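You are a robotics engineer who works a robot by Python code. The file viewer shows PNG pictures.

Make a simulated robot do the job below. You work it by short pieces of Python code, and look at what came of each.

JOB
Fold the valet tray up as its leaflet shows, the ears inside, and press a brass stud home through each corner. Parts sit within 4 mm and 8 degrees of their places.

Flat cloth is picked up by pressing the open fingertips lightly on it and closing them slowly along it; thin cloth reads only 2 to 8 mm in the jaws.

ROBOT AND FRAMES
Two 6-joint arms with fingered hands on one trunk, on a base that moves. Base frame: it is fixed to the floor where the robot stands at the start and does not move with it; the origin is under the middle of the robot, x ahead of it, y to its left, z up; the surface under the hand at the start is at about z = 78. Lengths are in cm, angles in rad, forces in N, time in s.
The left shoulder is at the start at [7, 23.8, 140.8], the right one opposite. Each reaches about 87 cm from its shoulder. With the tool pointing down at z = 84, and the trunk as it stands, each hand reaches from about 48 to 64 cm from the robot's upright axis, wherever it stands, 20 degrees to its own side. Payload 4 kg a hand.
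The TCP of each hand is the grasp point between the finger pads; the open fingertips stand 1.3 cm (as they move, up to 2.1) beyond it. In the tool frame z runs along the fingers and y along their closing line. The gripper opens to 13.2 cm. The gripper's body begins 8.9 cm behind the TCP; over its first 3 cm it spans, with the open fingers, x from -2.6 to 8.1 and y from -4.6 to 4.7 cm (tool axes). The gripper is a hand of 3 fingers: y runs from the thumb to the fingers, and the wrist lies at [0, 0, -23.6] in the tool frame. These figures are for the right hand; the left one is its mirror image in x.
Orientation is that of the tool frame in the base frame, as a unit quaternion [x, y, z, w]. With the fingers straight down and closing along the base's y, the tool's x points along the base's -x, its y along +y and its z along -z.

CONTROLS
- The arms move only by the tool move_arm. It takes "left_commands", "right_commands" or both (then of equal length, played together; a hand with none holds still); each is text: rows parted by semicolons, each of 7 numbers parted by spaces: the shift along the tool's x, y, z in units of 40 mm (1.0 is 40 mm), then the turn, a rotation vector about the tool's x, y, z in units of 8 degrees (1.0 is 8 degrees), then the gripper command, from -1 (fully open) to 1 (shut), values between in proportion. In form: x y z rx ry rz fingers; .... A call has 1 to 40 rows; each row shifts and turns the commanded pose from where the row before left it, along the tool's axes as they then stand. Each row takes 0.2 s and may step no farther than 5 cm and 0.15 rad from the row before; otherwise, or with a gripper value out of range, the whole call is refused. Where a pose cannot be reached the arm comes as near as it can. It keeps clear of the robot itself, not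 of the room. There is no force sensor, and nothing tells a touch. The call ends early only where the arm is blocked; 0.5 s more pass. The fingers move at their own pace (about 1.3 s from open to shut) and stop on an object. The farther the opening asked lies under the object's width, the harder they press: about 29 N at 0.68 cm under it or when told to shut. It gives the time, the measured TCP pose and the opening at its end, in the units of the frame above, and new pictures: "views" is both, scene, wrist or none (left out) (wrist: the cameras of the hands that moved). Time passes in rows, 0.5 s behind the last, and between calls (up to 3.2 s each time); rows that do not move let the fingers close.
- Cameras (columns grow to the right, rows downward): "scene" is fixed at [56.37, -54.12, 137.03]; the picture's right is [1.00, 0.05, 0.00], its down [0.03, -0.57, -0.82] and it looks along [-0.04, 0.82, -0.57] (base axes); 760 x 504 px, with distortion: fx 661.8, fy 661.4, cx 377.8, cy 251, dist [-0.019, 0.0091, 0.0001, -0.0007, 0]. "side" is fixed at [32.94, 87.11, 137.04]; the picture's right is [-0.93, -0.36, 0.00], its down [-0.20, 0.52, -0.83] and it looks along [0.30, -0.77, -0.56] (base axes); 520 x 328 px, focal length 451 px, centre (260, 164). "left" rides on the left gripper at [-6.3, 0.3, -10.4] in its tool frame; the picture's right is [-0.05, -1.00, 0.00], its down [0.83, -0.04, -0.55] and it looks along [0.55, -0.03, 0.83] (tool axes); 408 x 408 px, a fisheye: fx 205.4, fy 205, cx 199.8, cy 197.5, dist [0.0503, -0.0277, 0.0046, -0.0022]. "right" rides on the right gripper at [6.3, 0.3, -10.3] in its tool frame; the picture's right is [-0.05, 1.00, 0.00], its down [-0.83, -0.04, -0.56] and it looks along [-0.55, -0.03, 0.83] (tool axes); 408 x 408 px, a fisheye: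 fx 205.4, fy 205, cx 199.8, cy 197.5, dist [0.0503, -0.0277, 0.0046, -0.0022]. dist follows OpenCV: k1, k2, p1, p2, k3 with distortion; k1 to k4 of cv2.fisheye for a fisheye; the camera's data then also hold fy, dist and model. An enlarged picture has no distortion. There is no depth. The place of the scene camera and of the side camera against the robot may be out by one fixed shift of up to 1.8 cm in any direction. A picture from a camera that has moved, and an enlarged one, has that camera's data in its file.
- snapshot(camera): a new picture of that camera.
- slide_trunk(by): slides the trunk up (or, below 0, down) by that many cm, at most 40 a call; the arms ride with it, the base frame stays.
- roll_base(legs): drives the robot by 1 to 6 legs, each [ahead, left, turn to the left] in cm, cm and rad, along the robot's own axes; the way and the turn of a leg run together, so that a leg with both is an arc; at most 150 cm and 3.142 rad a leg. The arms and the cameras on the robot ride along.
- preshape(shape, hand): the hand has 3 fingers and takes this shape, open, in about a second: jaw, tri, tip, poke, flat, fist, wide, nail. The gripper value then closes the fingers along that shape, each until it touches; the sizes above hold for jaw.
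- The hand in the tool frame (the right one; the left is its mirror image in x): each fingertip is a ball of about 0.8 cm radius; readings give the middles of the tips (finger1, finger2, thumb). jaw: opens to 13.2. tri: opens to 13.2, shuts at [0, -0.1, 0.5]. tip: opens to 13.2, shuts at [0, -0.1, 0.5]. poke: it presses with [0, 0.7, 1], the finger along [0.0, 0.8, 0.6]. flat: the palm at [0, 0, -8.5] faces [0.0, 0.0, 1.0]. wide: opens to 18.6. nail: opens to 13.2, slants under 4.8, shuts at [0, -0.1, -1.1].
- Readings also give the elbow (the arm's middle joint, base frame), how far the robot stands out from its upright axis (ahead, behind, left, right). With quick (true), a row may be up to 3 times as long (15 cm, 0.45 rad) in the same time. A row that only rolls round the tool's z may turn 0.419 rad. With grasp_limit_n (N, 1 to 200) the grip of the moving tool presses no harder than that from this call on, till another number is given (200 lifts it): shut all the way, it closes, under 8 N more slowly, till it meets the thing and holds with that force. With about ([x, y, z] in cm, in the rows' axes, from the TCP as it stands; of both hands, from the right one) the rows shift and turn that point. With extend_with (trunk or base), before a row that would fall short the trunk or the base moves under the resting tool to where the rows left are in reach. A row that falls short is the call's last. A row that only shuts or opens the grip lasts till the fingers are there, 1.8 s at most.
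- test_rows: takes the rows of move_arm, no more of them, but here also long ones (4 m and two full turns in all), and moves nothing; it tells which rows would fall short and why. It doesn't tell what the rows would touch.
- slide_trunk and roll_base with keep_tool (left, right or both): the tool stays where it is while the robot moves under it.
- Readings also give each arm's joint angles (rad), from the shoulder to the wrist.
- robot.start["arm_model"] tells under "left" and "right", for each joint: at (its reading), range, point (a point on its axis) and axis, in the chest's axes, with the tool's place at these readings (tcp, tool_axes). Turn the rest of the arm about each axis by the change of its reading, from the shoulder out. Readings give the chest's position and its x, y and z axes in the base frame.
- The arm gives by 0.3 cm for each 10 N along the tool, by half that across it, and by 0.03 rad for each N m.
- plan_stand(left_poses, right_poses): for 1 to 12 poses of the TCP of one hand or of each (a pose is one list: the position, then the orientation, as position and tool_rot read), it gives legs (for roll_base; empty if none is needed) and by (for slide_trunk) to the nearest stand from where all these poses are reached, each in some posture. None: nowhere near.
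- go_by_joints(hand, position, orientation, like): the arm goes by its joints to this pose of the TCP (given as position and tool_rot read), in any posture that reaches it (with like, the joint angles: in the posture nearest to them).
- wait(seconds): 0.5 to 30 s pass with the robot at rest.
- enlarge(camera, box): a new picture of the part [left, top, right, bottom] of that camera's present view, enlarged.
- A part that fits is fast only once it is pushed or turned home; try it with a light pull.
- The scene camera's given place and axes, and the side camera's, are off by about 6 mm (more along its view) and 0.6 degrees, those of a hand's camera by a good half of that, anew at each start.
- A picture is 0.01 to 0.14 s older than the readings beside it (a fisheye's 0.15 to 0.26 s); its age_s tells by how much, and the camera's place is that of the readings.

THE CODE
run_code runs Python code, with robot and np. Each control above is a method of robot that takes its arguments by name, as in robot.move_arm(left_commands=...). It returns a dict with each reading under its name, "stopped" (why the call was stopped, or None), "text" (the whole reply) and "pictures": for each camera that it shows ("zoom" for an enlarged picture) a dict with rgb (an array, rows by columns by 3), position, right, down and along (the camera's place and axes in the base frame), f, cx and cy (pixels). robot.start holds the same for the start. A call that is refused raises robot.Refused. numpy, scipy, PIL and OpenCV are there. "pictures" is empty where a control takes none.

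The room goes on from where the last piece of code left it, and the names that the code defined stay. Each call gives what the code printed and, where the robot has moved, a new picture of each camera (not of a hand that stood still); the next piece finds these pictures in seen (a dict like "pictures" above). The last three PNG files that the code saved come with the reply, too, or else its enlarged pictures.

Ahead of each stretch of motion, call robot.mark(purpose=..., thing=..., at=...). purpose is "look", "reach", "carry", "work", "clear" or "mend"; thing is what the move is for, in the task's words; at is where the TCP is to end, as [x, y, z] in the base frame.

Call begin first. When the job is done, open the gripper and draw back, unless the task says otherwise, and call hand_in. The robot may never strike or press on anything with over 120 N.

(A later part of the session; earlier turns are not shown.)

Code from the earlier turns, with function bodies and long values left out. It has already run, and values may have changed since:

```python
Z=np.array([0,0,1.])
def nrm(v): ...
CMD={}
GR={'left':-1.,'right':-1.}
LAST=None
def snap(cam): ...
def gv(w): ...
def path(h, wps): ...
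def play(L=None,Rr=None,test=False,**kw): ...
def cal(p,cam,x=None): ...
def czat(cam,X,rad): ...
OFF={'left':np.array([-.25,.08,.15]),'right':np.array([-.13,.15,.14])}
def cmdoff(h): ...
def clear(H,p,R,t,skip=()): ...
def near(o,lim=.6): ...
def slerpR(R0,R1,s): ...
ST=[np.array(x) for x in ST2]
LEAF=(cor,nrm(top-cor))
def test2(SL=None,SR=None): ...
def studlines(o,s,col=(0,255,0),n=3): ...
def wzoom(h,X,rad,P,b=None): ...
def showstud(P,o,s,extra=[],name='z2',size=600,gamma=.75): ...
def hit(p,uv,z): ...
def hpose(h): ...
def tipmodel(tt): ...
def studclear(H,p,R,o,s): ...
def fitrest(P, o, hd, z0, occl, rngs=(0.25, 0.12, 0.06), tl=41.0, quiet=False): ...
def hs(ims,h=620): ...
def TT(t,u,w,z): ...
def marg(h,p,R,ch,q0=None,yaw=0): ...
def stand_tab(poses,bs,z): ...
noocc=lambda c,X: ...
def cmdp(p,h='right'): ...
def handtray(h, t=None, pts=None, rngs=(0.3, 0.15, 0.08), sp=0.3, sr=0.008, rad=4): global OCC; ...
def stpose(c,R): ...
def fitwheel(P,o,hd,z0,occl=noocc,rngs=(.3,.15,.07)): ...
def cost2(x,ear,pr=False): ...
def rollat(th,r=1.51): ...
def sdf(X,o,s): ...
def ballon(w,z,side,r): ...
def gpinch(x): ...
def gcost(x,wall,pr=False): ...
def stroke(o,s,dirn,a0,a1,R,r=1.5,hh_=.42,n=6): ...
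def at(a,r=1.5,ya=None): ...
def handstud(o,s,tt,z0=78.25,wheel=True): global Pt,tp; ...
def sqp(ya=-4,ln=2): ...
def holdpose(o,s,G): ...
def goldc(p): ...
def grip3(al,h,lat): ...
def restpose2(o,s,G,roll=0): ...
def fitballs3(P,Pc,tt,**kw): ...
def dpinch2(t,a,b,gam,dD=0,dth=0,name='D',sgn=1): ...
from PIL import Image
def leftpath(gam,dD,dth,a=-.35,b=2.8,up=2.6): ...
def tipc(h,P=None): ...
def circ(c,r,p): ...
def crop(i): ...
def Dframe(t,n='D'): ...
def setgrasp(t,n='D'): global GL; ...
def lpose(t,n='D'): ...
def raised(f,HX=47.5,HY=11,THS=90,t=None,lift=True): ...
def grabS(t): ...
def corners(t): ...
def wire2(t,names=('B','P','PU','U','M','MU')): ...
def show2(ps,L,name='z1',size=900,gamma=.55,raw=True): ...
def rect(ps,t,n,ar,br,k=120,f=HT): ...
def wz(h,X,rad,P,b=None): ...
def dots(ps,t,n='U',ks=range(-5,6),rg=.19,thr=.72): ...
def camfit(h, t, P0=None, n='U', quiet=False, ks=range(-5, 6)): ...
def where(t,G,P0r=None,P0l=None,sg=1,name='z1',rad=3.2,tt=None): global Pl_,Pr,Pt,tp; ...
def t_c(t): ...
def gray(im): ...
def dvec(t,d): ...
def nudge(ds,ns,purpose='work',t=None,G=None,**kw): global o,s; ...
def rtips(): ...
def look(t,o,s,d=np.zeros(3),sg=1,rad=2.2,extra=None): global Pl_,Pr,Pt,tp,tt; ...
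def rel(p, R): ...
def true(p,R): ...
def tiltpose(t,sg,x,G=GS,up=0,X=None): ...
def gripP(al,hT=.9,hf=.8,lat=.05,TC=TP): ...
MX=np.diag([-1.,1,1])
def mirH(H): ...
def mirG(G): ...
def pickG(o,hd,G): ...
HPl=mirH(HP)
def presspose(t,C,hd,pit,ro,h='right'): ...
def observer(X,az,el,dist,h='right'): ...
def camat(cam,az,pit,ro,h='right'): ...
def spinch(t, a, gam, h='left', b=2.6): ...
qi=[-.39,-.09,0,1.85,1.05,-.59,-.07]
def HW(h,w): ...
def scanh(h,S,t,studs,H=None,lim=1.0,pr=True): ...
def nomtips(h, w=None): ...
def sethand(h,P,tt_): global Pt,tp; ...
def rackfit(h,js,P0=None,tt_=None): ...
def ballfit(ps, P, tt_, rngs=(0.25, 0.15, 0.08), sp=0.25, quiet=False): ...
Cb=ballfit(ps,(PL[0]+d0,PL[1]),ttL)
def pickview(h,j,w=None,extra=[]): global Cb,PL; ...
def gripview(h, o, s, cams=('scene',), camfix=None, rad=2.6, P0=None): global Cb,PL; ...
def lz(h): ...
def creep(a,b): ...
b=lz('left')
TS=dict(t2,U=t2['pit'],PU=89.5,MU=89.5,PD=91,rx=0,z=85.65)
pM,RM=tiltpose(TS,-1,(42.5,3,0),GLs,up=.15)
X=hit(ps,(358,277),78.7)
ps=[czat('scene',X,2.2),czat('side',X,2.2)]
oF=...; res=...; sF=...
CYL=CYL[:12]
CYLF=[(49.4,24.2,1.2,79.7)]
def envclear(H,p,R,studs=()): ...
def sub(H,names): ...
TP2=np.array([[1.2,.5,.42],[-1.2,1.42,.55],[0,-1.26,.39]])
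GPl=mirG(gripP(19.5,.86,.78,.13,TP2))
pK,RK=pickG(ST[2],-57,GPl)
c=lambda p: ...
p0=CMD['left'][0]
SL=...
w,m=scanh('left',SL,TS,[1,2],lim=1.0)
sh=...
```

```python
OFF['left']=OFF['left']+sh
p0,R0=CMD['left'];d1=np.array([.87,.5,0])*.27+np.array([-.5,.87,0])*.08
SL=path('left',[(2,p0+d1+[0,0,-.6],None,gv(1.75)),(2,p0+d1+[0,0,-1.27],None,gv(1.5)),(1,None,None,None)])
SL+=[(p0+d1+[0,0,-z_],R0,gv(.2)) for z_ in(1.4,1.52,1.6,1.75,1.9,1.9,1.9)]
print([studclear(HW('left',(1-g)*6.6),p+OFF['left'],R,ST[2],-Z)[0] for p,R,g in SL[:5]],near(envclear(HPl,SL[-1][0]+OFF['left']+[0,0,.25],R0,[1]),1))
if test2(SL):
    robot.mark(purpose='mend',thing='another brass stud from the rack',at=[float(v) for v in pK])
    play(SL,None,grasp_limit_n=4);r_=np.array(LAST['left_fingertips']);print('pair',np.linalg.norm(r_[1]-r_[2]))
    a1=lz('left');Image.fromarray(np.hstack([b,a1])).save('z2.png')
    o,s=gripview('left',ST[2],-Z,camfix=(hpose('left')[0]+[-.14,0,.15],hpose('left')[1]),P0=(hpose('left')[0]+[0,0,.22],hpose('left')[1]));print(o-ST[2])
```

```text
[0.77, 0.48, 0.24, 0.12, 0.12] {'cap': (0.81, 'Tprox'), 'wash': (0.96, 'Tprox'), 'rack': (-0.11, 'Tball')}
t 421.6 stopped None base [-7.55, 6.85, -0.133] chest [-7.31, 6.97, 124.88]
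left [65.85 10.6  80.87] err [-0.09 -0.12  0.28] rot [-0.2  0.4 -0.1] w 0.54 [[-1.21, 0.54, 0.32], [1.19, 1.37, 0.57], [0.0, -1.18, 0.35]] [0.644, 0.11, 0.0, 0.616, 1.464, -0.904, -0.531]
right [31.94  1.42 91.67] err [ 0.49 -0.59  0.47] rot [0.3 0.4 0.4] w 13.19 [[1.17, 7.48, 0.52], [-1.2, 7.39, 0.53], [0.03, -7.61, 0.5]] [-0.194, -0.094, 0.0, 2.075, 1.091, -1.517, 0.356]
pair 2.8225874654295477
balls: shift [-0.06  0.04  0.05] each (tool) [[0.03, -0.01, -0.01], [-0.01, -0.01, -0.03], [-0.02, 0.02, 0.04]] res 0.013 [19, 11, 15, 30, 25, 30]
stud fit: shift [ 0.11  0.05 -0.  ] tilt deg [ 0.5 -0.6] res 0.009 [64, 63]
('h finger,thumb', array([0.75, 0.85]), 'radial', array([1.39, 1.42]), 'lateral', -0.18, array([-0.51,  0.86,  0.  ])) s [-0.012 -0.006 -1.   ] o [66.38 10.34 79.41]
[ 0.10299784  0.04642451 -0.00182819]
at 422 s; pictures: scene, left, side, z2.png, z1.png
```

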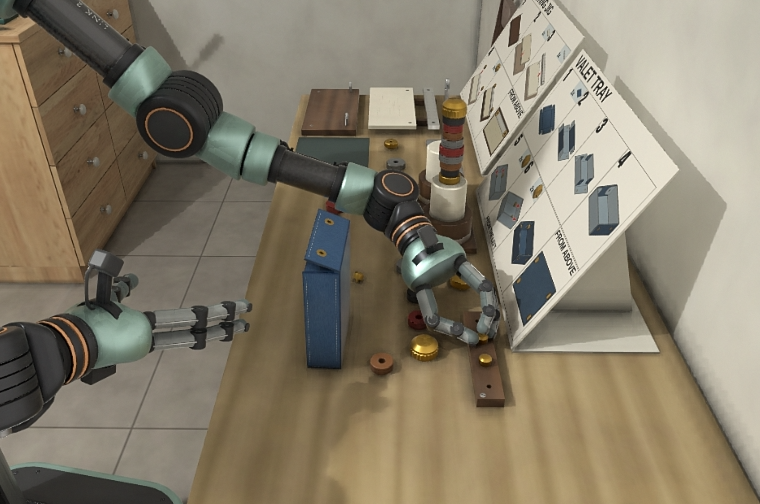

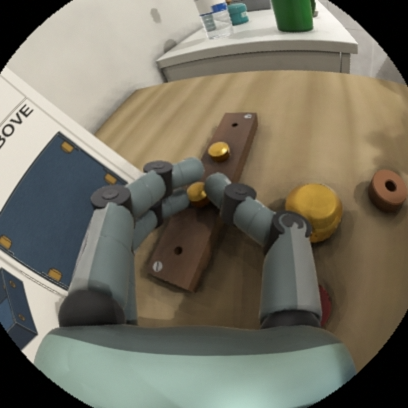

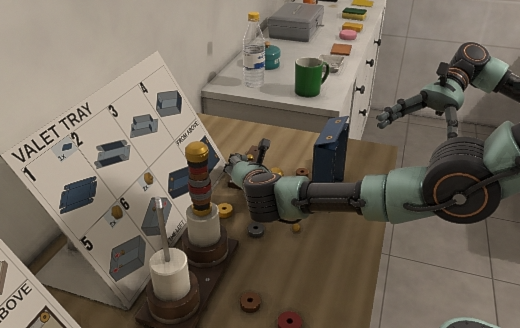

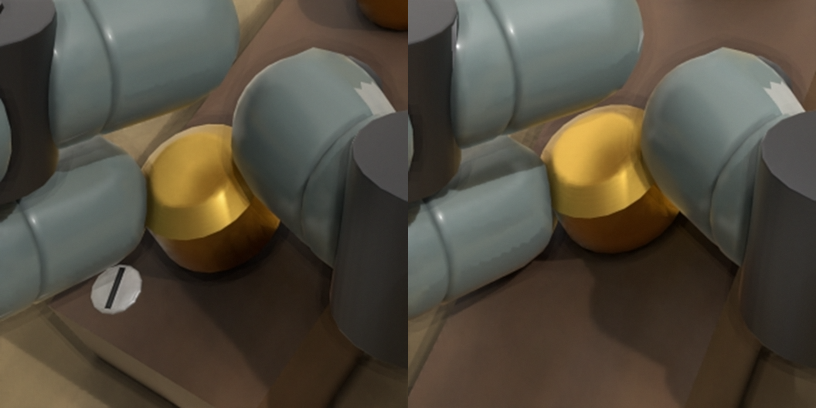

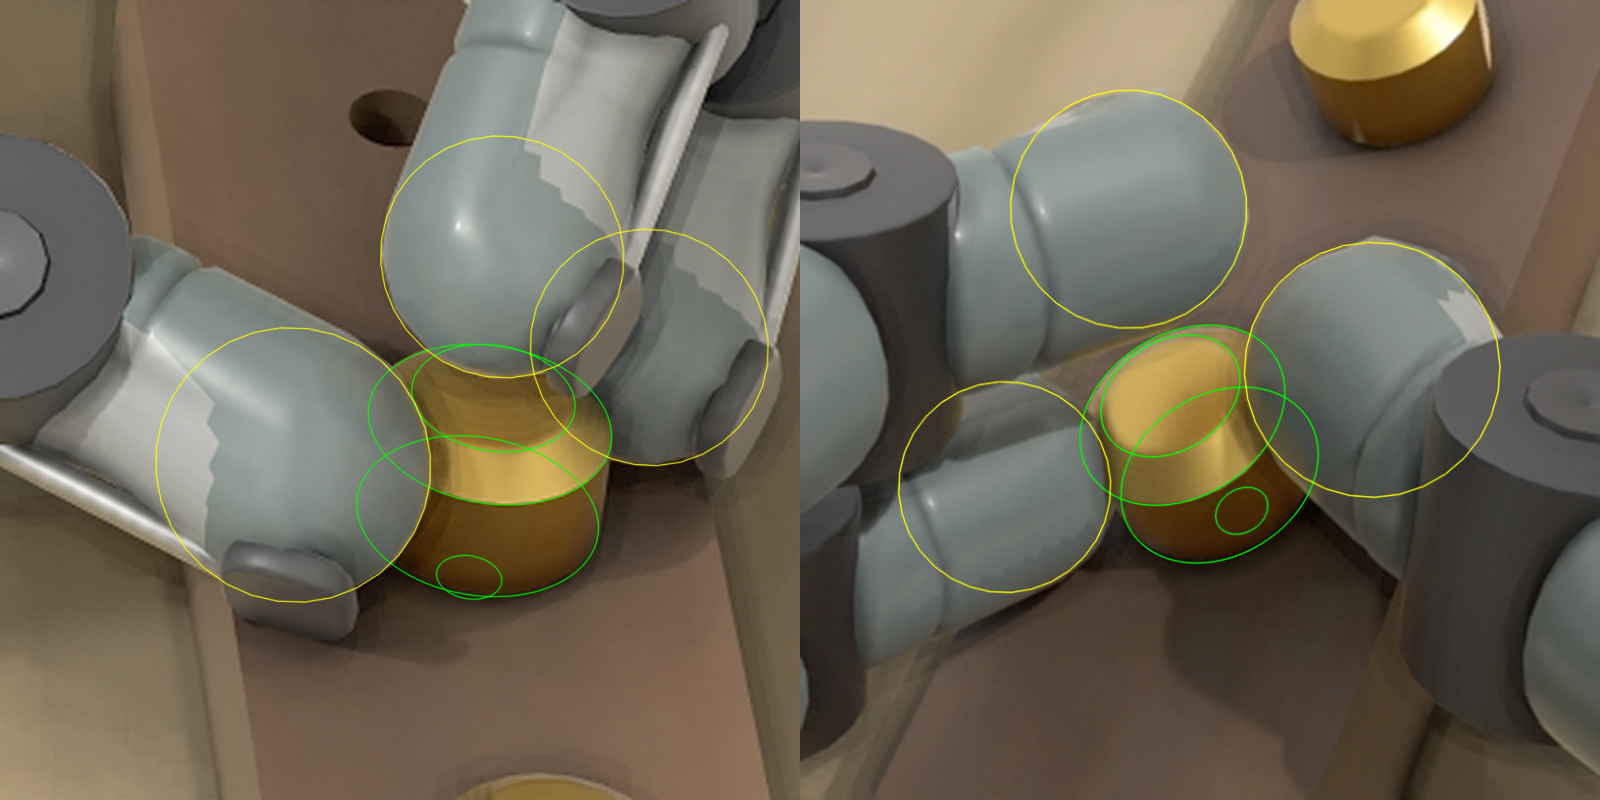

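```python
p0,R0=CMD['left'];SL=path('left',[(3,p0+[0,0,.72],None,None),(2,None,None,None)])
if test2(SL):
    robot.mark(purpose='carry',thing='second brass stud',at=[float(v) for v in pM])
    play(SL,None);r_=np.array(LAST['left_fingertips']);print('pair',np.linalg.norm(r_[1]-r_[2]))
    a2=lz('left');print('slip',creep(a1,a2));Image.fromarray(np.hstack([a1,a2,np.clip(128+3*(a1.astype(int)-a2),0,255).astype(np.uint8)])).save('z2.png')
    ttL=r_;PL=rackfit('left',[1],tt_=ttL)
    o,s=gripview('left',ST[2]+[.1,.05,.4],-Z,camfix=PL);print(o-ST[2])
```

```text
t 422.7 stopped None base [-7.53, 6.85, -0.133] chest [-7.09, 6.99, 124.77]
left [65.88 10.59 81.23] err [-0.06 -0.13 -0.08] rot [-0.1  0.5  0.2] w 0.39 [[-1.19, 0.69, 0.51], [1.19, 1.3, 0.54], [-0.03, -1.05, 0.34]] [0.621, 0.11, 0.0, 0.674, 1.433, -0.904, -0.485]
right [32.01  1.37 91.6 ] err [ 0.56 -0.64  0.4 ] rot [0.1 0.5 0.4] w 13.19 [[1.17, 7.48, 0.52], [-1.2, 7.39, 0.53], [0.03, -7.61, 0.5]] [-0.195, -0.094, 0.0, 2.079, 1.089, -1.517, 0.358]
pair 2.655353083866626
slip [0.00357937 0.04365068]
1 stud seen off by [ 0.14 -0.06  0.15] along -0.04
hand shift [-0.14  0.06 -0.14]
balls: shift [-0.11  0.1  -0.05] each (tool) [[0.02, -0.02, 0.01], [-0.16, 0.06, -0.18], [0.03, 0.04, 0.1]] res 0.015 [19, 6, 14, 30, 28, 30]
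stud fit: shift [ 0.08  0.04 -0.15] tilt deg [ 6.1 -6.1] res 0.013 [48, 58]
('h finger,thumb', array([1.24, 0.83]), 'radial', array([1.23, 1.39]), 'lateral', -0.3, array([-0.57,  0.82,  0.03])) s [-0.135 -0.062 -0.989] o [66.35 10.33 79.67]
[0.07452377 0.03683305 0.26213232]
at 423 s; pictures: scene, left, side, z2.png, z1.png
```

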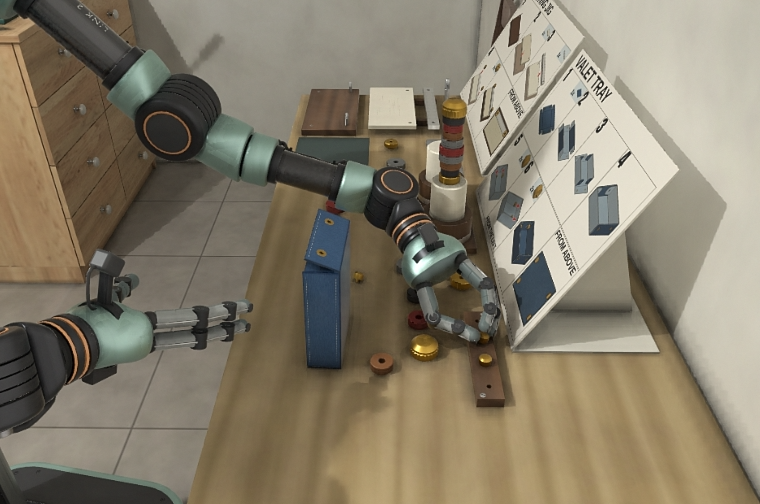

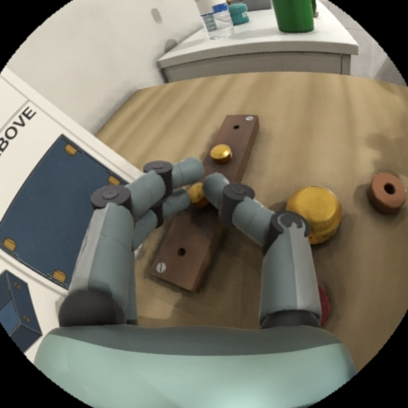

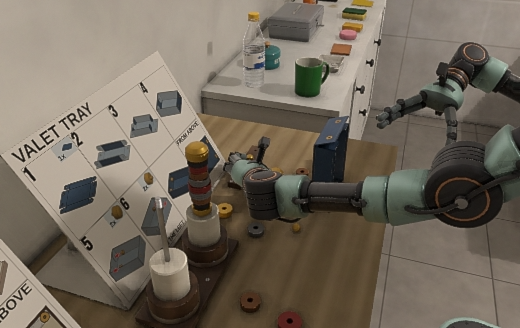

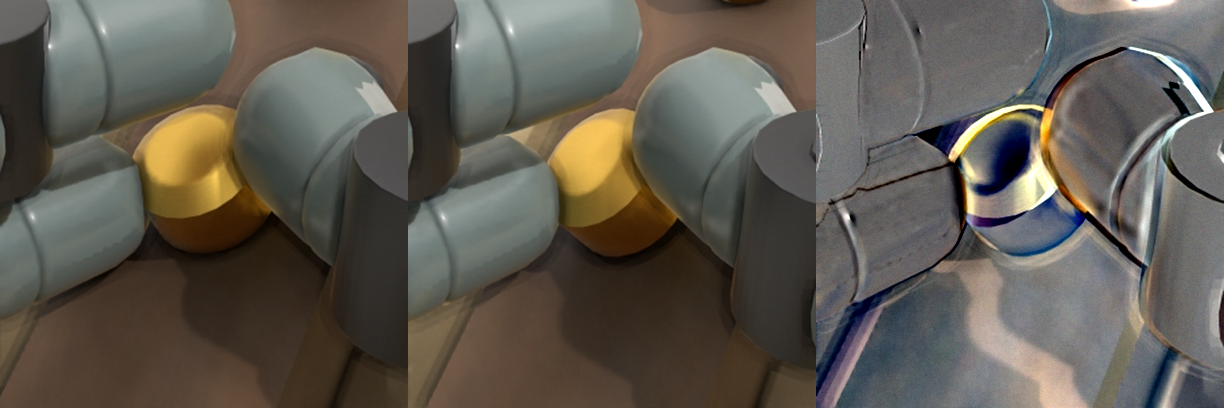

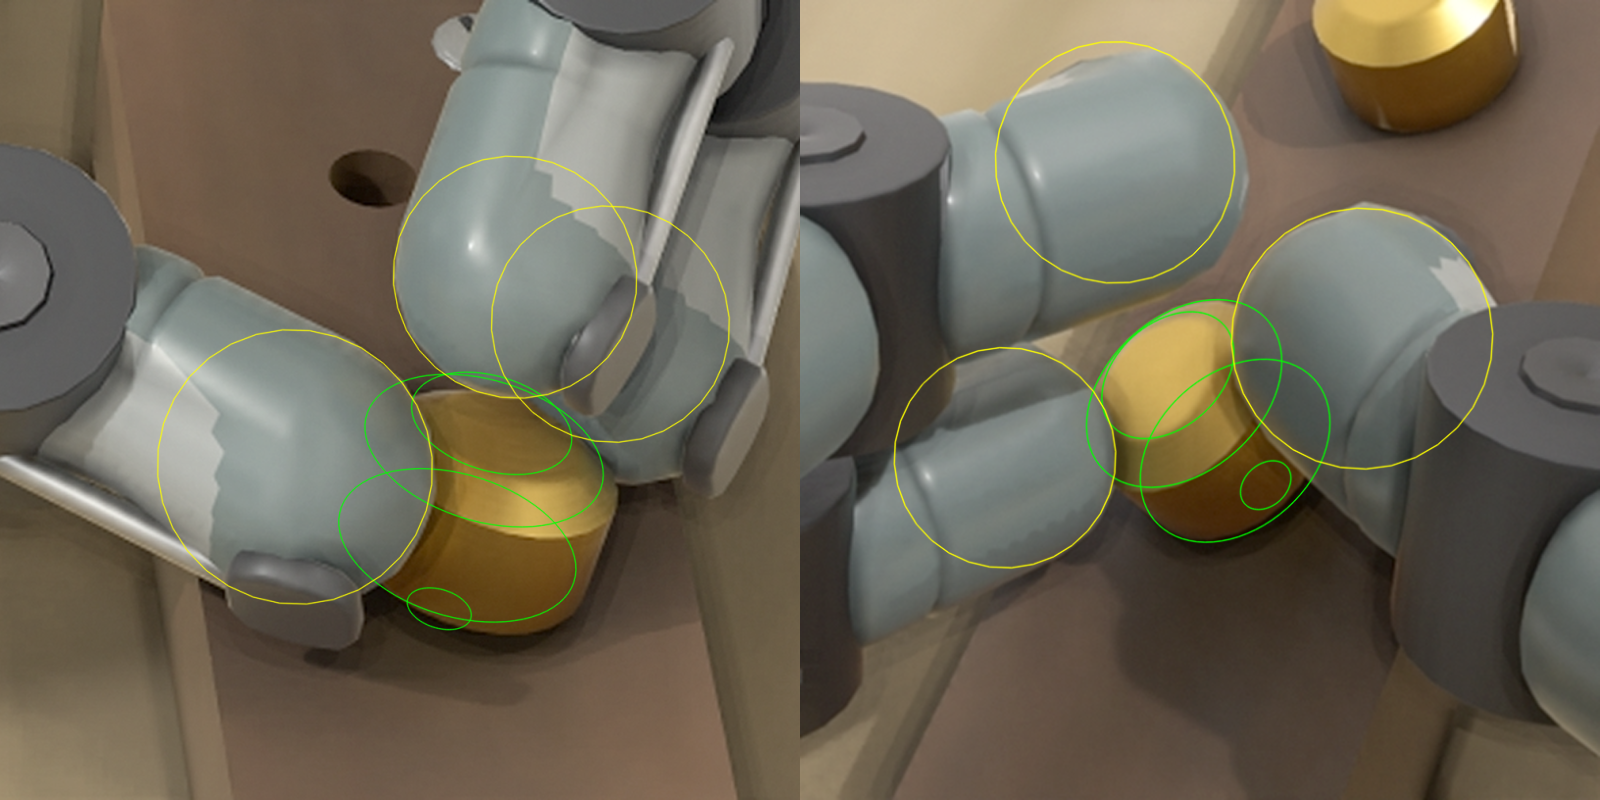

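```python
p0,R0=CMD['left'];print(p0);vP=np.array([.87,.5,0]);p1=p0-.2*vP+[0,0,-.1]
SL=path('left',[(1,p1,None,gv(.2)),(2,p1,None,gv(1.55)),(3,None,None,None)])
if test2(SL):
    robot.mark(purpose='mend',thing='second brass stud',at=[float(v) for v in p1+OFF['left']])
    play(SL,None);OFF['left']=np.array([-.05,-.15,-.06])
    PL=rackfit('left',[1],tt_=np.array(LAST['left_fingertips']));o,s=gripview('left',ST[2],-Z,camfix=PL);print(o-ST[2])
```

```text
[65.94418532 10.71699711 81.3069702 ]
t 424.6 stopped None base [-7.54, 6.85, -0.133] chest [-7.08, 6.99, 124.77]
left [65.65 10.4  80.93] err [-0.12 -0.22 -0.28] rot [-0.   0.5  0.3] w 1.55 [[-1.2, 1.44, 0.51], [1.16, 1.57, 0.53], [-0.02, -1.67, 0.34]] [0.613, 0.108, 0.0, 0.686, 1.431, -0.904, -0.48]
right [32.01  1.36 91.6 ] err [ 0.56 -0.65  0.4 ] rot [0.3 0.4 0.4] w 13.19 [[1.17, 7.48, 0.52], [-1.2, 7.39, 0.53], [0.03, -7.61, 0.5]] [-0.195, -0.094, 0.0, 2.079, 1.089, -1.517, 0.358]
1 stud seen off by [ 0.15 -0.04  0.13] along -0.03
hand shift [-0.14  0.04 -0.13]
balls: shift [-0.01  0.04 -0.09] each (tool) [[0.04, 0.02, -0.03], [-0.02, -0.02, -0.02], [-0.02, 0.0, 0.05]] res 0.012 [10, 17, 14, 31, 31, 30]
stud fit: shift [ 0.07 -0.07  0.01] tilt deg [-0.4 -0.3] res 0.006 [101, 116]
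('h finger,thumb', array([1.07, 0.92]), 'radial', array([1.52, 1.97]), 'lateral', -0.33, array([-0.5 ,  0.87, -0.01])) s [ 0.005 -0.007 -1.   ] o [66.35 10.21 79.42]
[ 0.07678367 -0.07954796  0.00920968]
at 425 s; pictures: scene, left, side, z1.png
```

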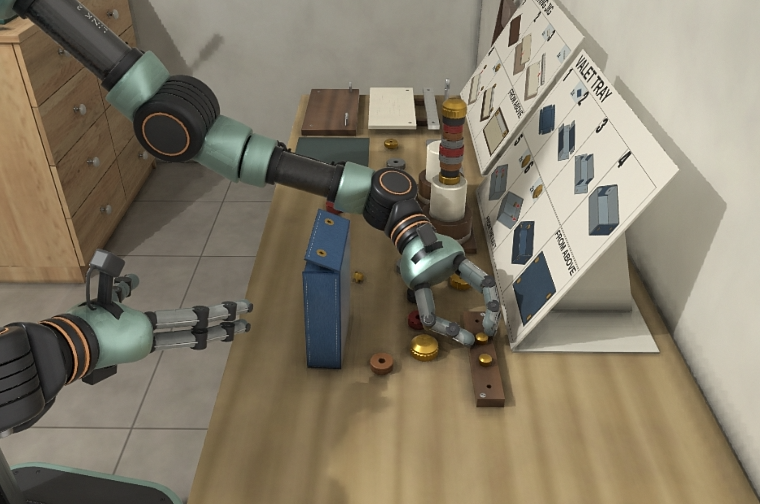

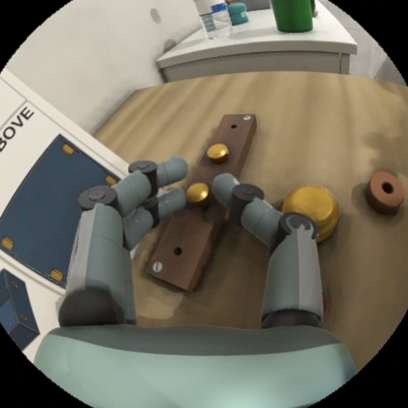

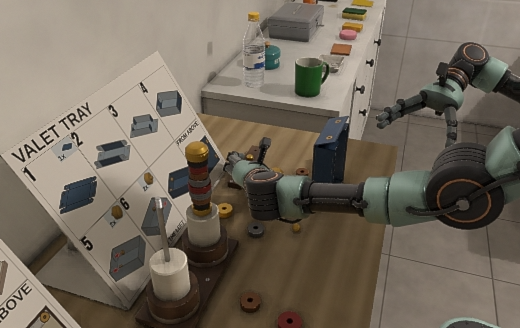

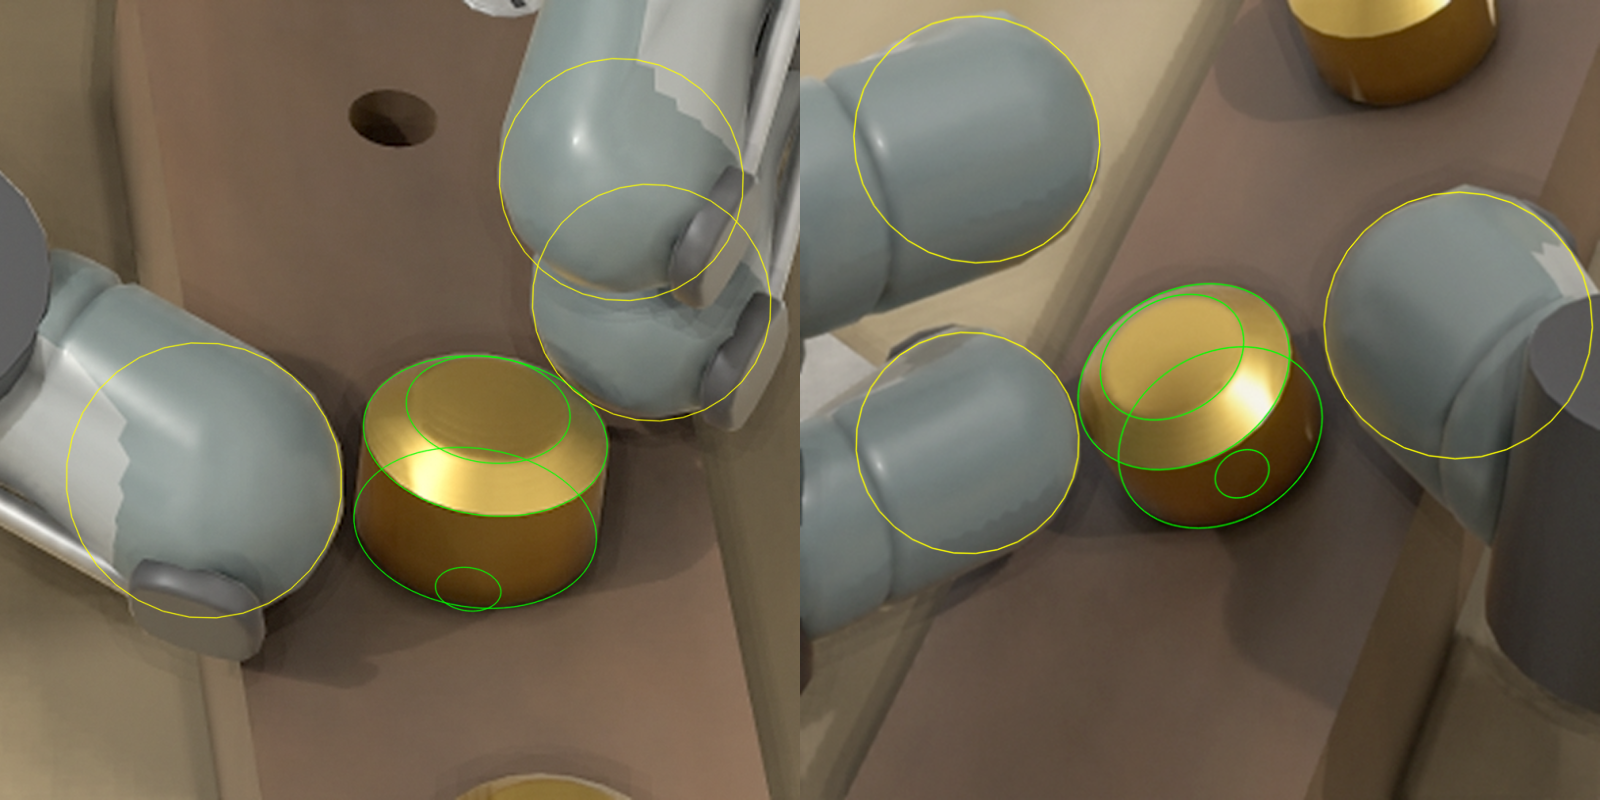

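```python
p0,R0=CMD['left'];nP=np.array([-.5,.87,0]);p1=p0-.26*nP+.08*vP
SL=[(p0+(p1-p0)*.6,R0,gv(1.55)),(p1,R0,gv(1.55)),(p1+[0,0,-.16],R0,gv(1.55))]+[(p1+[0,0,-z_],R0,1) for z_ in(.3,.34,.34,.34,.34)]
if test2(SL):
    robot.mark(purpose='mend',thing='second brass stud',at=[float(v) for v in SL[-1][0]+OFF['left']])
    play(SL,None,grasp_limit_n=3);r_=np.array(LAST['left_fingertips']);print('pair',np.linalg.norm(r_[1]-r_[2]))
    a3=lz('left');Image.fromarray(np.hstack([a1,a3])).save('z2.png')
    PL=rackfit('left',[1],tt_=r_);o,s=gripview('left',ST[2]+[.07,0,0],-Z,camfix=PL);print(o-ST[2],(o-ST[2])@vP,(o-ST[2])@nP)
```

```text
t 426.3 stopped None base [-7.54, 6.85, -0.133] chest [-7.27, 7.02, 124.75]
left [65.98 10.26 80.86] err [ 0.01 -0.17 -0.01] rot [-0.1  0.5 -0.1] w 0.76 [[-1.25, 0.6, 0.42], [1.17, 1.5, 0.57], [0.04, -1.21, 0.42]] [0.642, 0.105, 0.0, 0.627, 1.452, -0.899, -0.52]
right [31.98  1.34 91.6 ] err [ 0.53 -0.67  0.4 ] rot [0.3 0.4 0.4] w 13.19 [[1.17, 7.48, 0.52], [-1.2, 7.39, 0.53], [0.03, -7.61, 0.5]] [-0.195, -0.094, 0.0, 2.077, 1.089, -1.517, 0.358]
pair 2.9399829931480896
1 stud seen off by [ 0.07  0.05 -0.  ] along 0.01
hand shift [-0.07 -0.05  0.  ]
balls: shift [ 0.01 -0.03  0.05] each (tool) [[0.05, 0.02, 0.01], [0.0, -0.01, 0.0], [-0.06, -0.01, -0.02]] res 0.021 [19, 10, 15, 30, 26, 30]
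stud fit: shift [ 0.03 -0.03  0.04] tilt deg [ 0.1 -0.8] res 0.009 [60, 79]
('h finger,thumb', array([0.78, 0.82]), 'radial', array([1.47, 1.51]), 'lateral', 0.08, array([-0.5 ,  0.87, -0.01])) s [-0.006 -0.012 -1.   ] o [66.37 10.26 79.45]
[ 0.09832512 -0.0372046   0.03535089] 0.06694055226870688 -0.08153056032031238
at 426 s; pictures: scene, left, side, z2.png, z1.png
```

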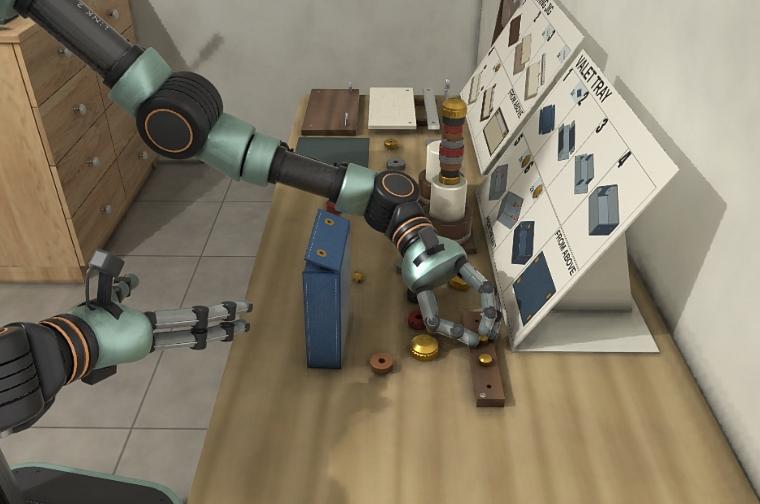

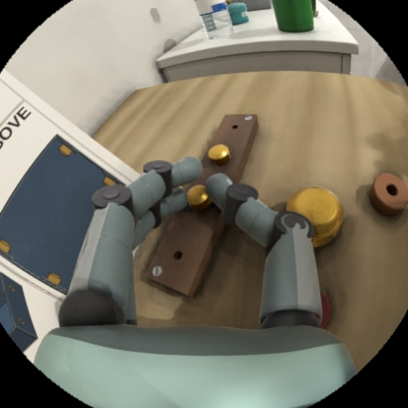

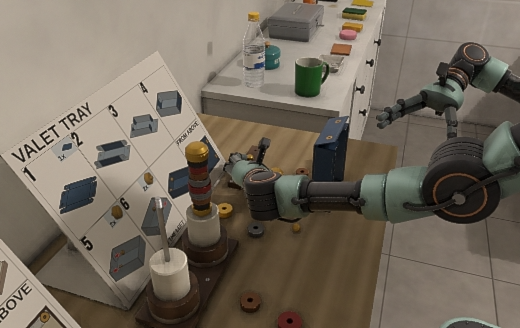

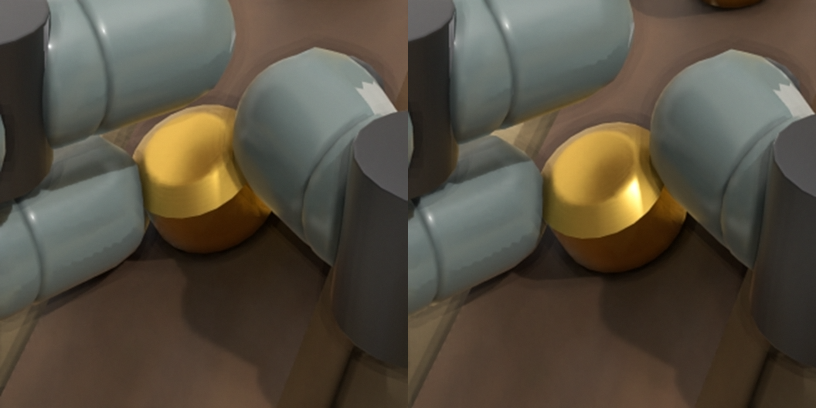

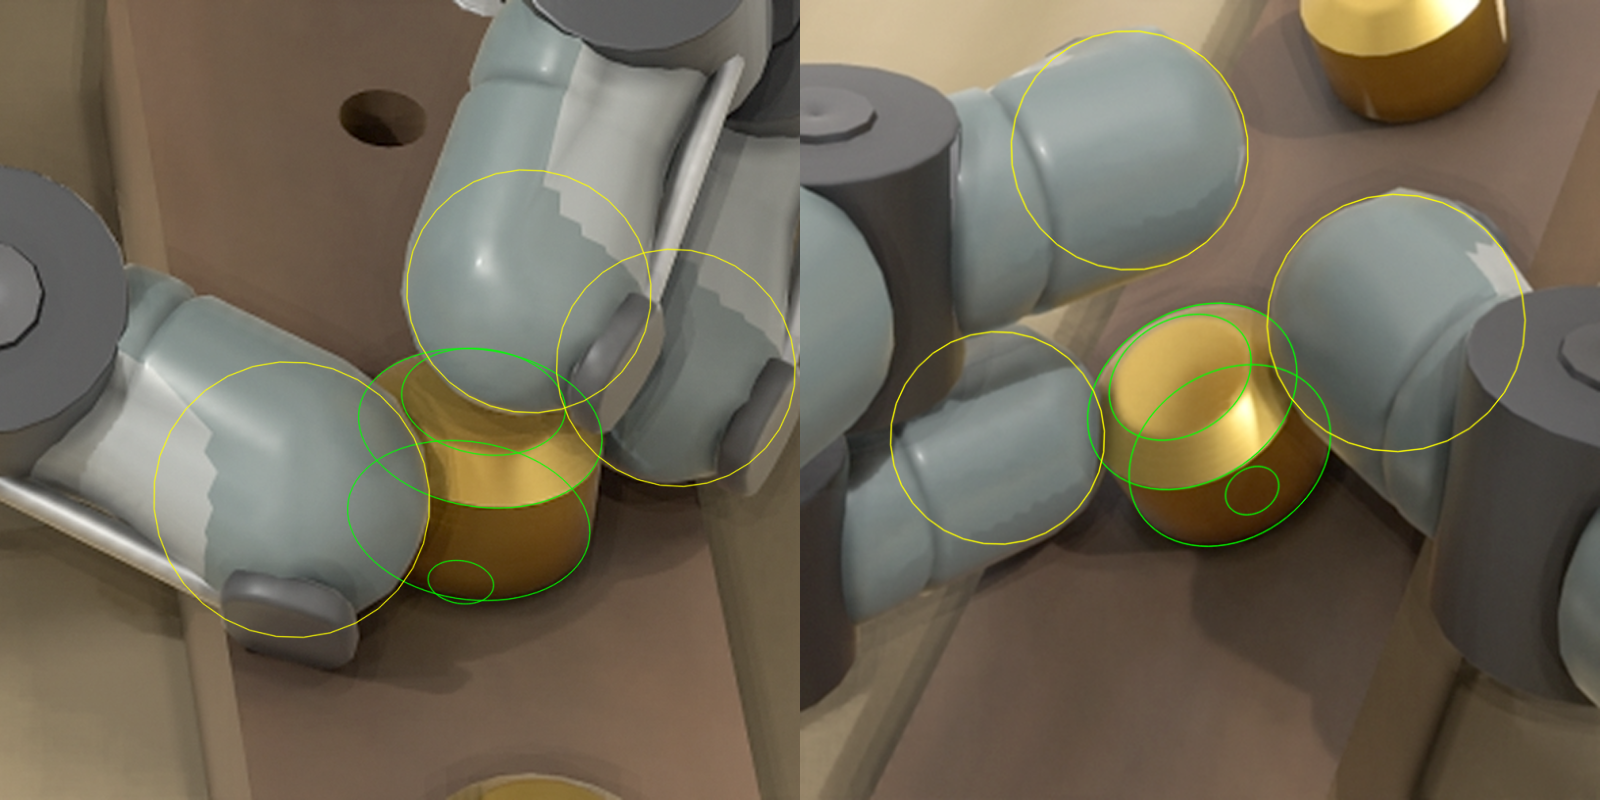

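```python
p0,R0=CMD['left'];d=-.13*vP+.06*nP
SL=[(p0+d*f+[0,0,z_],R0,1) for f,z_ in((.8,.12),(1,.32),(1,.5),(1,.5),(1,.5))]
if test2(SL):
    robot.mark(purpose='carry',thing='second brass stud',at=[float(v) for v in pM])
    play(SL,None);r_=np.array(LAST['left_fingertips']);print('pair',np.linalg.norm(r_[1]-r_[2]))
    a4=lz('left');print('slip',creep(a3,a4));Image.fromarray(np.hstack([a3,a4,np.clip(128+3*(a3.astype(int)-a4),0,255).astype(np.uint8)])).save('z2.png')
    ttL=r_;PL=rackfit('left',[1],tt_=ttL)
    o,s=gripview('left',ST[2]+[0,0,.42],-Z,camfix=PL);print(o-ST[2])
```

```text
t 427.4 stopped None base [-7.54, 6.85, -0.133] chest [-7.08, 7.05, 124.72]
left [65.87 10.36 81.14] err [ 0.04 -0.06 -0.23] rot [0.1 0.6 0.2] w 0.73 [[-1.25, 0.6, 0.42], [1.25, 1.6, 0.58], [0.04, -1.21, 0.42]] [0.616, 0.106, 0.0, 0.686, 1.424, -0.902, -0.475]
right [32.02  1.36 91.6 ] err [ 0.57 -0.65  0.4 ] rot [0.1 0.5 0.4] w 13.19 [[1.17, 7.48, 0.52], [-1.2, 7.39, 0.53], [0.03, -7.61, 0.5]] [-0.195, -0.094, 0.0, 2.079, 1.089, -1.517, 0.358]
pair 3.0636253034599386
slip [-0.02639563  0.02026859]
1 stud seen off by [ 0.1  -0.07  0.12] along -0.03
hand shift [-0.1   0.07 -0.12]
balls: shift [-0.02  0.07 -0.06] each (tool) [[0.09, -0.01, 0.01], [-0.05, -0.07, 0.03], [-0.04, 0.06, -0.02]] res 0.018 [19, 11, 14, 30, 25, 30]
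stud fit: shift [ 0.01  0.08 -0.07] tilt deg [ 0.8 -2.4] res 0.007 [59, 77]
('h finger,thumb', array([0.87, 0.85]), 'radial', array([1.43, 1.51]), 'lateral', 0.06, array([-0.49,  0.87, -0.02])) s [-0.027 -0.035 -0.999] o [66.26 10.34 79.76]
[-0.01525419  0.04969984  0.35077988]
at 427 s; pictures: scene, left, side, z2.png, z1.png
```

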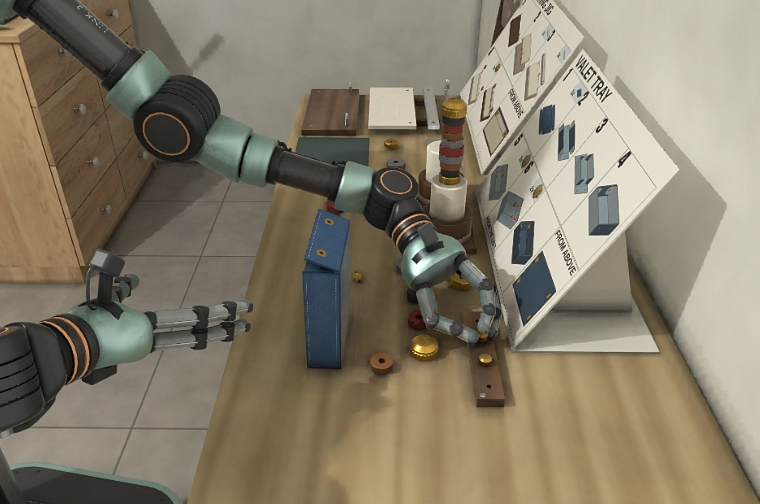

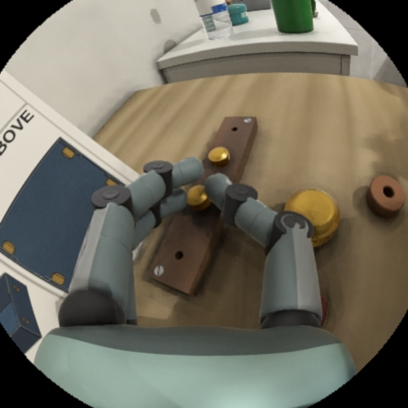

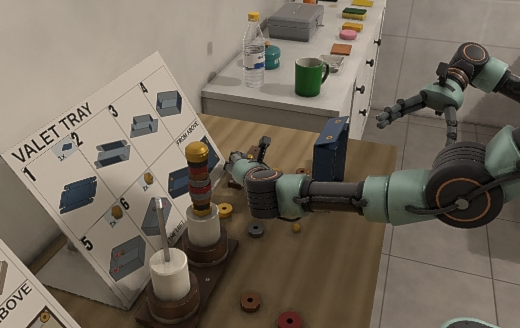

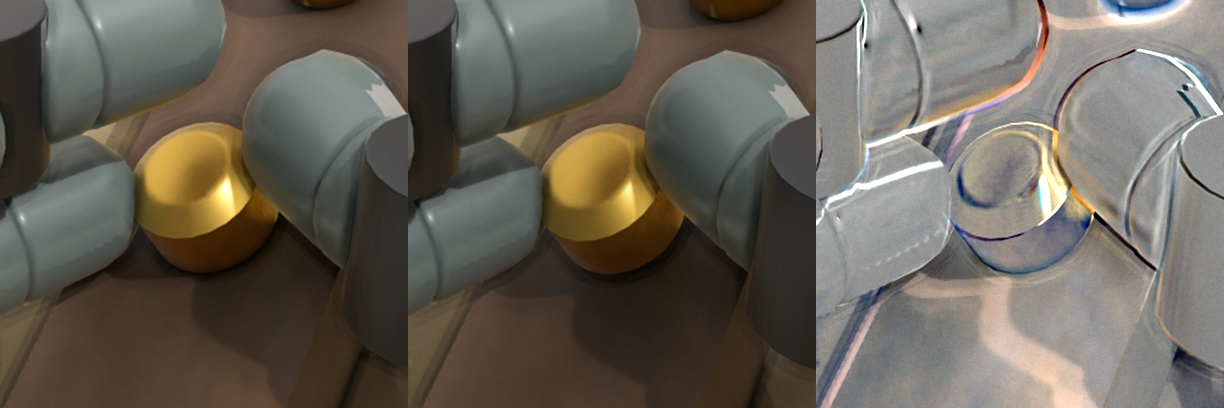

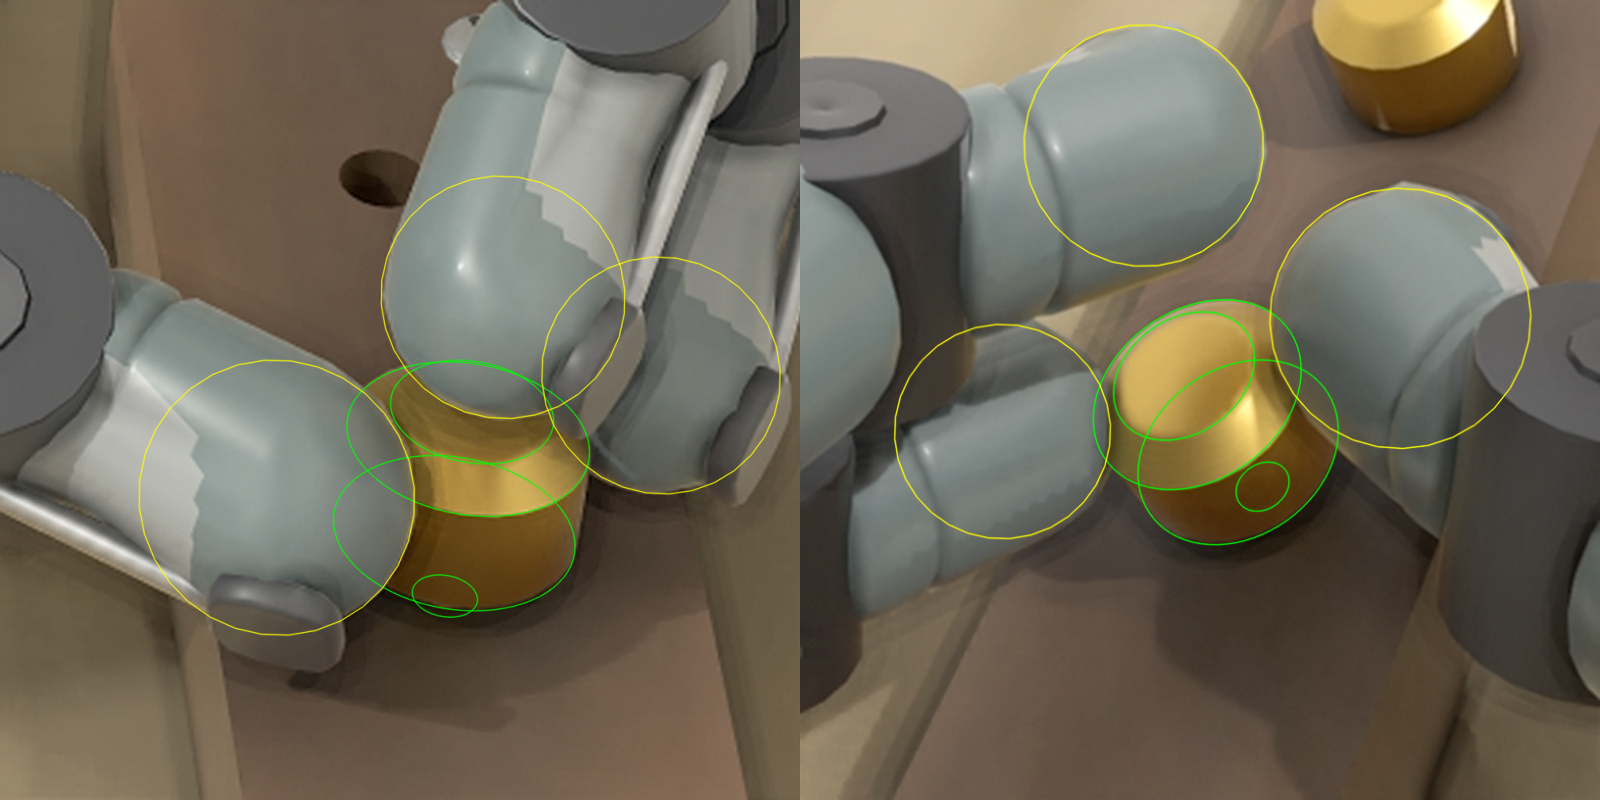

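```python
GLs=(PL[1].T@(o-PL[0]),PL[1].T@s,None);ttM=(Cb-PL[0])@PL[1];print(GLs,ttM.round(2),ttL)
dL=np.array([-.02,.12,0.]);ttM=.5*ttM+.5*(ttL+dL);HLs=mirH(tipmodel(ttM@MX))
for x in[(42,3,0),(44,6,2),(46,6,4),(48,6,5),(46,9,3),(48,8,5),(44,9,1)]:
    p,R=tiltpose(TS,-1,x,GLs,up=.2);print(x,near(clear(HLs,p,R,TS),.7),studclear(HLs,p,R,TT(TS,7.12,3.4,2.5),-Z),round(marg('left',p,R,LAST['chest position'],qi,-.133)[0],2))
```

```text
(array([ 1.33052659, -0.04832237,  0.76732759]), array([ 0.84157228, -0.41318558,  0.34789909]), None) [[-1.2   0.68  0.45]
 [ 1.17  1.62  0.63]
 [-0.03 -1.06  0.42]] [[-1.25  0.6   0.42]
 [ 1.25  1.6   0.58]
 [ 0.04 -1.21  0.42]]
(42, 3, 0) {'B': (0.27, 'f-1mid'), 'M': (-0.07, 'Tnail'), 'MU': (0.2, 'Tdist'), 'U': (0.52, 'Tdist')} (1.65, 'f-1mid') 0.08
(44, 6, 2) {'B': (0.25, 'f-1mid'), 'M': (0.01, 'Tnail'), 'MU': (0.19, 'Tdist'), 'U': (0.51, 'Tdist'), 'table': (0.51, 'Tprox')} (1.35, 'f-1mid') 0.11
(46, 6, 4) {'B': (0.23, 'f-1mid'), 'P': (0.64, 'f-1prox'), 'M': (0.04, 'Tnail'), 'MU': (0.14, 'Tdist'), 'U': (0.44, 'Tdist'), 'table': (0.26, 'Tprox')} (1.39, 'f-1mid') 0.13
(48, 6, 5) {'B': (0.17, 'f-1mid'), 'P': (0.48, 'f-1prox'), 'M': (0.08, 'Tnail'), 'MU': (0.11, 'Tdist'), 'U': (0.41, 'Tdist'), 'table': (0.13, 'Tprox')} (1.43, 'f-1mid') 0.15
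(46, 9, 3) {'B': (0.19, 'f-1mid'), 'P': (0.46, 'f-1prox'), 'M': (0.1, 'Tnail'), 'MU': (0.2, 'Tdist'), 'U': (0.51, 'Tdist'), 'table': (0.35, 'Tprox')} (1.06, 'f-1mid') 0.14
(48, 8, 5) {'B': (0.17, 'f-1mid'), 'P': (0.38, 'f-1prox'), 'M': (0.12, 'Tnail'), 'MU': (0.14, 'Tdist'), 'U': (0.43, 'Tdist'), 'table': (0.1, 'Tprox')} (1.22, 'f-1mid') 0.16
(44, 9, 1) {'B': (0.22, 'f-1mid'), 'P': (0.59, 'f-1prox'), 'M': (0.07, 'Tnail'), 'MU': (0.22, 'f-1ball'), 'U': (0.49, 'f-1ball'), 'table': (0.61, 'Tprox')} (1.02, 'f-1mid') 0.13
at 427 s; pictures: none, as the robot has not moved
```

```python
XM=(45,8,2);pM,RM=tiltpose(TS,-1,XM,GLs,up=.2);hd=nrm(RM[:,2]*[1,1,0]);pso=pM-.9*hd+[0,0,1.1]
OFF['left']=np.array([-.03,-.24,-.05]);c=lambda p:cmdp(p,'left');p0,R0=CMD['left'];GR['left']=gv(.2)
SL=path('left',[(3,p0+[0,0,1.2],None,None),(4,c([62.5,15.5,83.8]),None,None),(5,c([52.5,22.6,84.3]),slerpR(R0,RM,.5),None),(5,c([41.8,21.,83.8]),RM,None),(4,c(pM+[-5.6,6.,2.2]),RM,None),(3,c(pM+[-3.4,1.6,1.6]),RM,None),(3,c(pso),RM,None),(2,None,None,None)])
w,m=scanh('left',SL,TS,[1],H=HLs,lim=.9)
if w>.45 and m>0 and test2(SL):
    robot.mark(purpose='carry',thing='second brass stud',at=[float(v) for v in pso])
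    play(SL,None);print(cmdoff('left'));a5=lz('left');print('slip',creep(a4,a5))
    X=TT(TS,7,-2.5,2.5);show2([wzoom('left',X,4,hpose('left')),wzoom('right',X,4,hpose('right'))],wire2(TS)+studlines(hpose('left')[0]+RM@GLs[0],RM@GLs[1],n=4))
```

```text
24 {'P': (0.77, 'f-1prox')}
25 {'P': (0.46, 'f-1prox')}
26 {'B': (0.85, 'f-1mid'), 'P': (0.34, 'f-1prox'), 'M': (0.72, 'Tnail')}
27 {'B': (0.85, 'f-1mid'), 'P': (0.34, 'f-1prox'), 'M': (0.72, 'Tnail')}
28 {'B': (0.85, 'f-1mid'), 'P': (0.34, 'f-1prox'), 'M': (0.72, 'Tnail')}
least clearance 0.34 margin 0.15
at 427 s; pictures: none, as the robot has not moved
```

```python
pso=pM+[-1.15,.5,1.1]
SL=path('left',[(3,p0+[0,0,1.2],None,None),(4,c([62.5,15.5,83.8]),None,None),(5,c([52.5,22.6,84.3]),slerpR(R0,RM,.5),None),(5,c([41.8,21.,83.8]),RM,None),(4,c(pM+[-5.8,6.,2.2]),RM,None),(3,c(pM+[-3.6,1.3,1.6]),RM,None),(3,c(pso),RM,None),(2,None,None,None)])
w,m=scanh('left',SL,TS,[1],H=HLs,lim=.9)
if w>.5 and m>0 and test2(SL):
    robot.mark(purpose='carry',thing='second brass stud',at=[float(v) for v in pso])
    play(SL,None);print(cmdoff('left'));a5=lz('left');print('slip',creep(a4,a5))
    X=TT(TS,7,-2.5,2.5);show2([wzoom('left',X,4,hpose('left')),wzoom('right',X,4,hpose('right'))],wire2(TS)+studlines(hpose('left')[0]+RM@GLs[0],RM@GLs[1],n=4))
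```

```text
25 {'P': (0.89, 'f-1prox')}
26 {'P': (0.71, 'f-1prox'), 'M': (0.7, 'Tnail')}
27 {'P': (0.71, 'f-1prox'), 'M': (0.7, 'Tnail')}
28 {'P': (0.71, 'f-1prox'), 'M': (0.7, 'Tnail')}
least clearance 0.7 margin 0.14
t 433.5 stopped None base [-7.54, 6.85, -0.133] chest [-7.25, 7.14, 124.9]
left [44.37  8.44 81.52] err [-0.06 -0.03  0.21] rot [-0.2  0.4 -0. ] w 0.62 [[-1.25, 0.6, 0.42], [1.22, 1.43, 0.51], [-0.07, -1.28, 0.41]] [-0.244, -0.03, 0.0, 1.721, 1.288, -0.696, -0.239]
right [32.    1.35 91.6 ] err [ 0.55 -0.66  0.4 ] rot [0.3 0.4 0.4] w 13.19 [[1.17, 7.48, 0.52], [-1.2, 7.39, 0.53], [0.03, -7.61, 0.5]] [-0.194, -0.094, 0.0, 2.073, 1.089, -1.517, 0.358]
(array([-0.04, -0.15,  0.03]), array([-0.02,  0.12,  0.17]))
slip [0.34294418 0.29507807]
at 434 s; pictures: scene, left, side, z1.png
```

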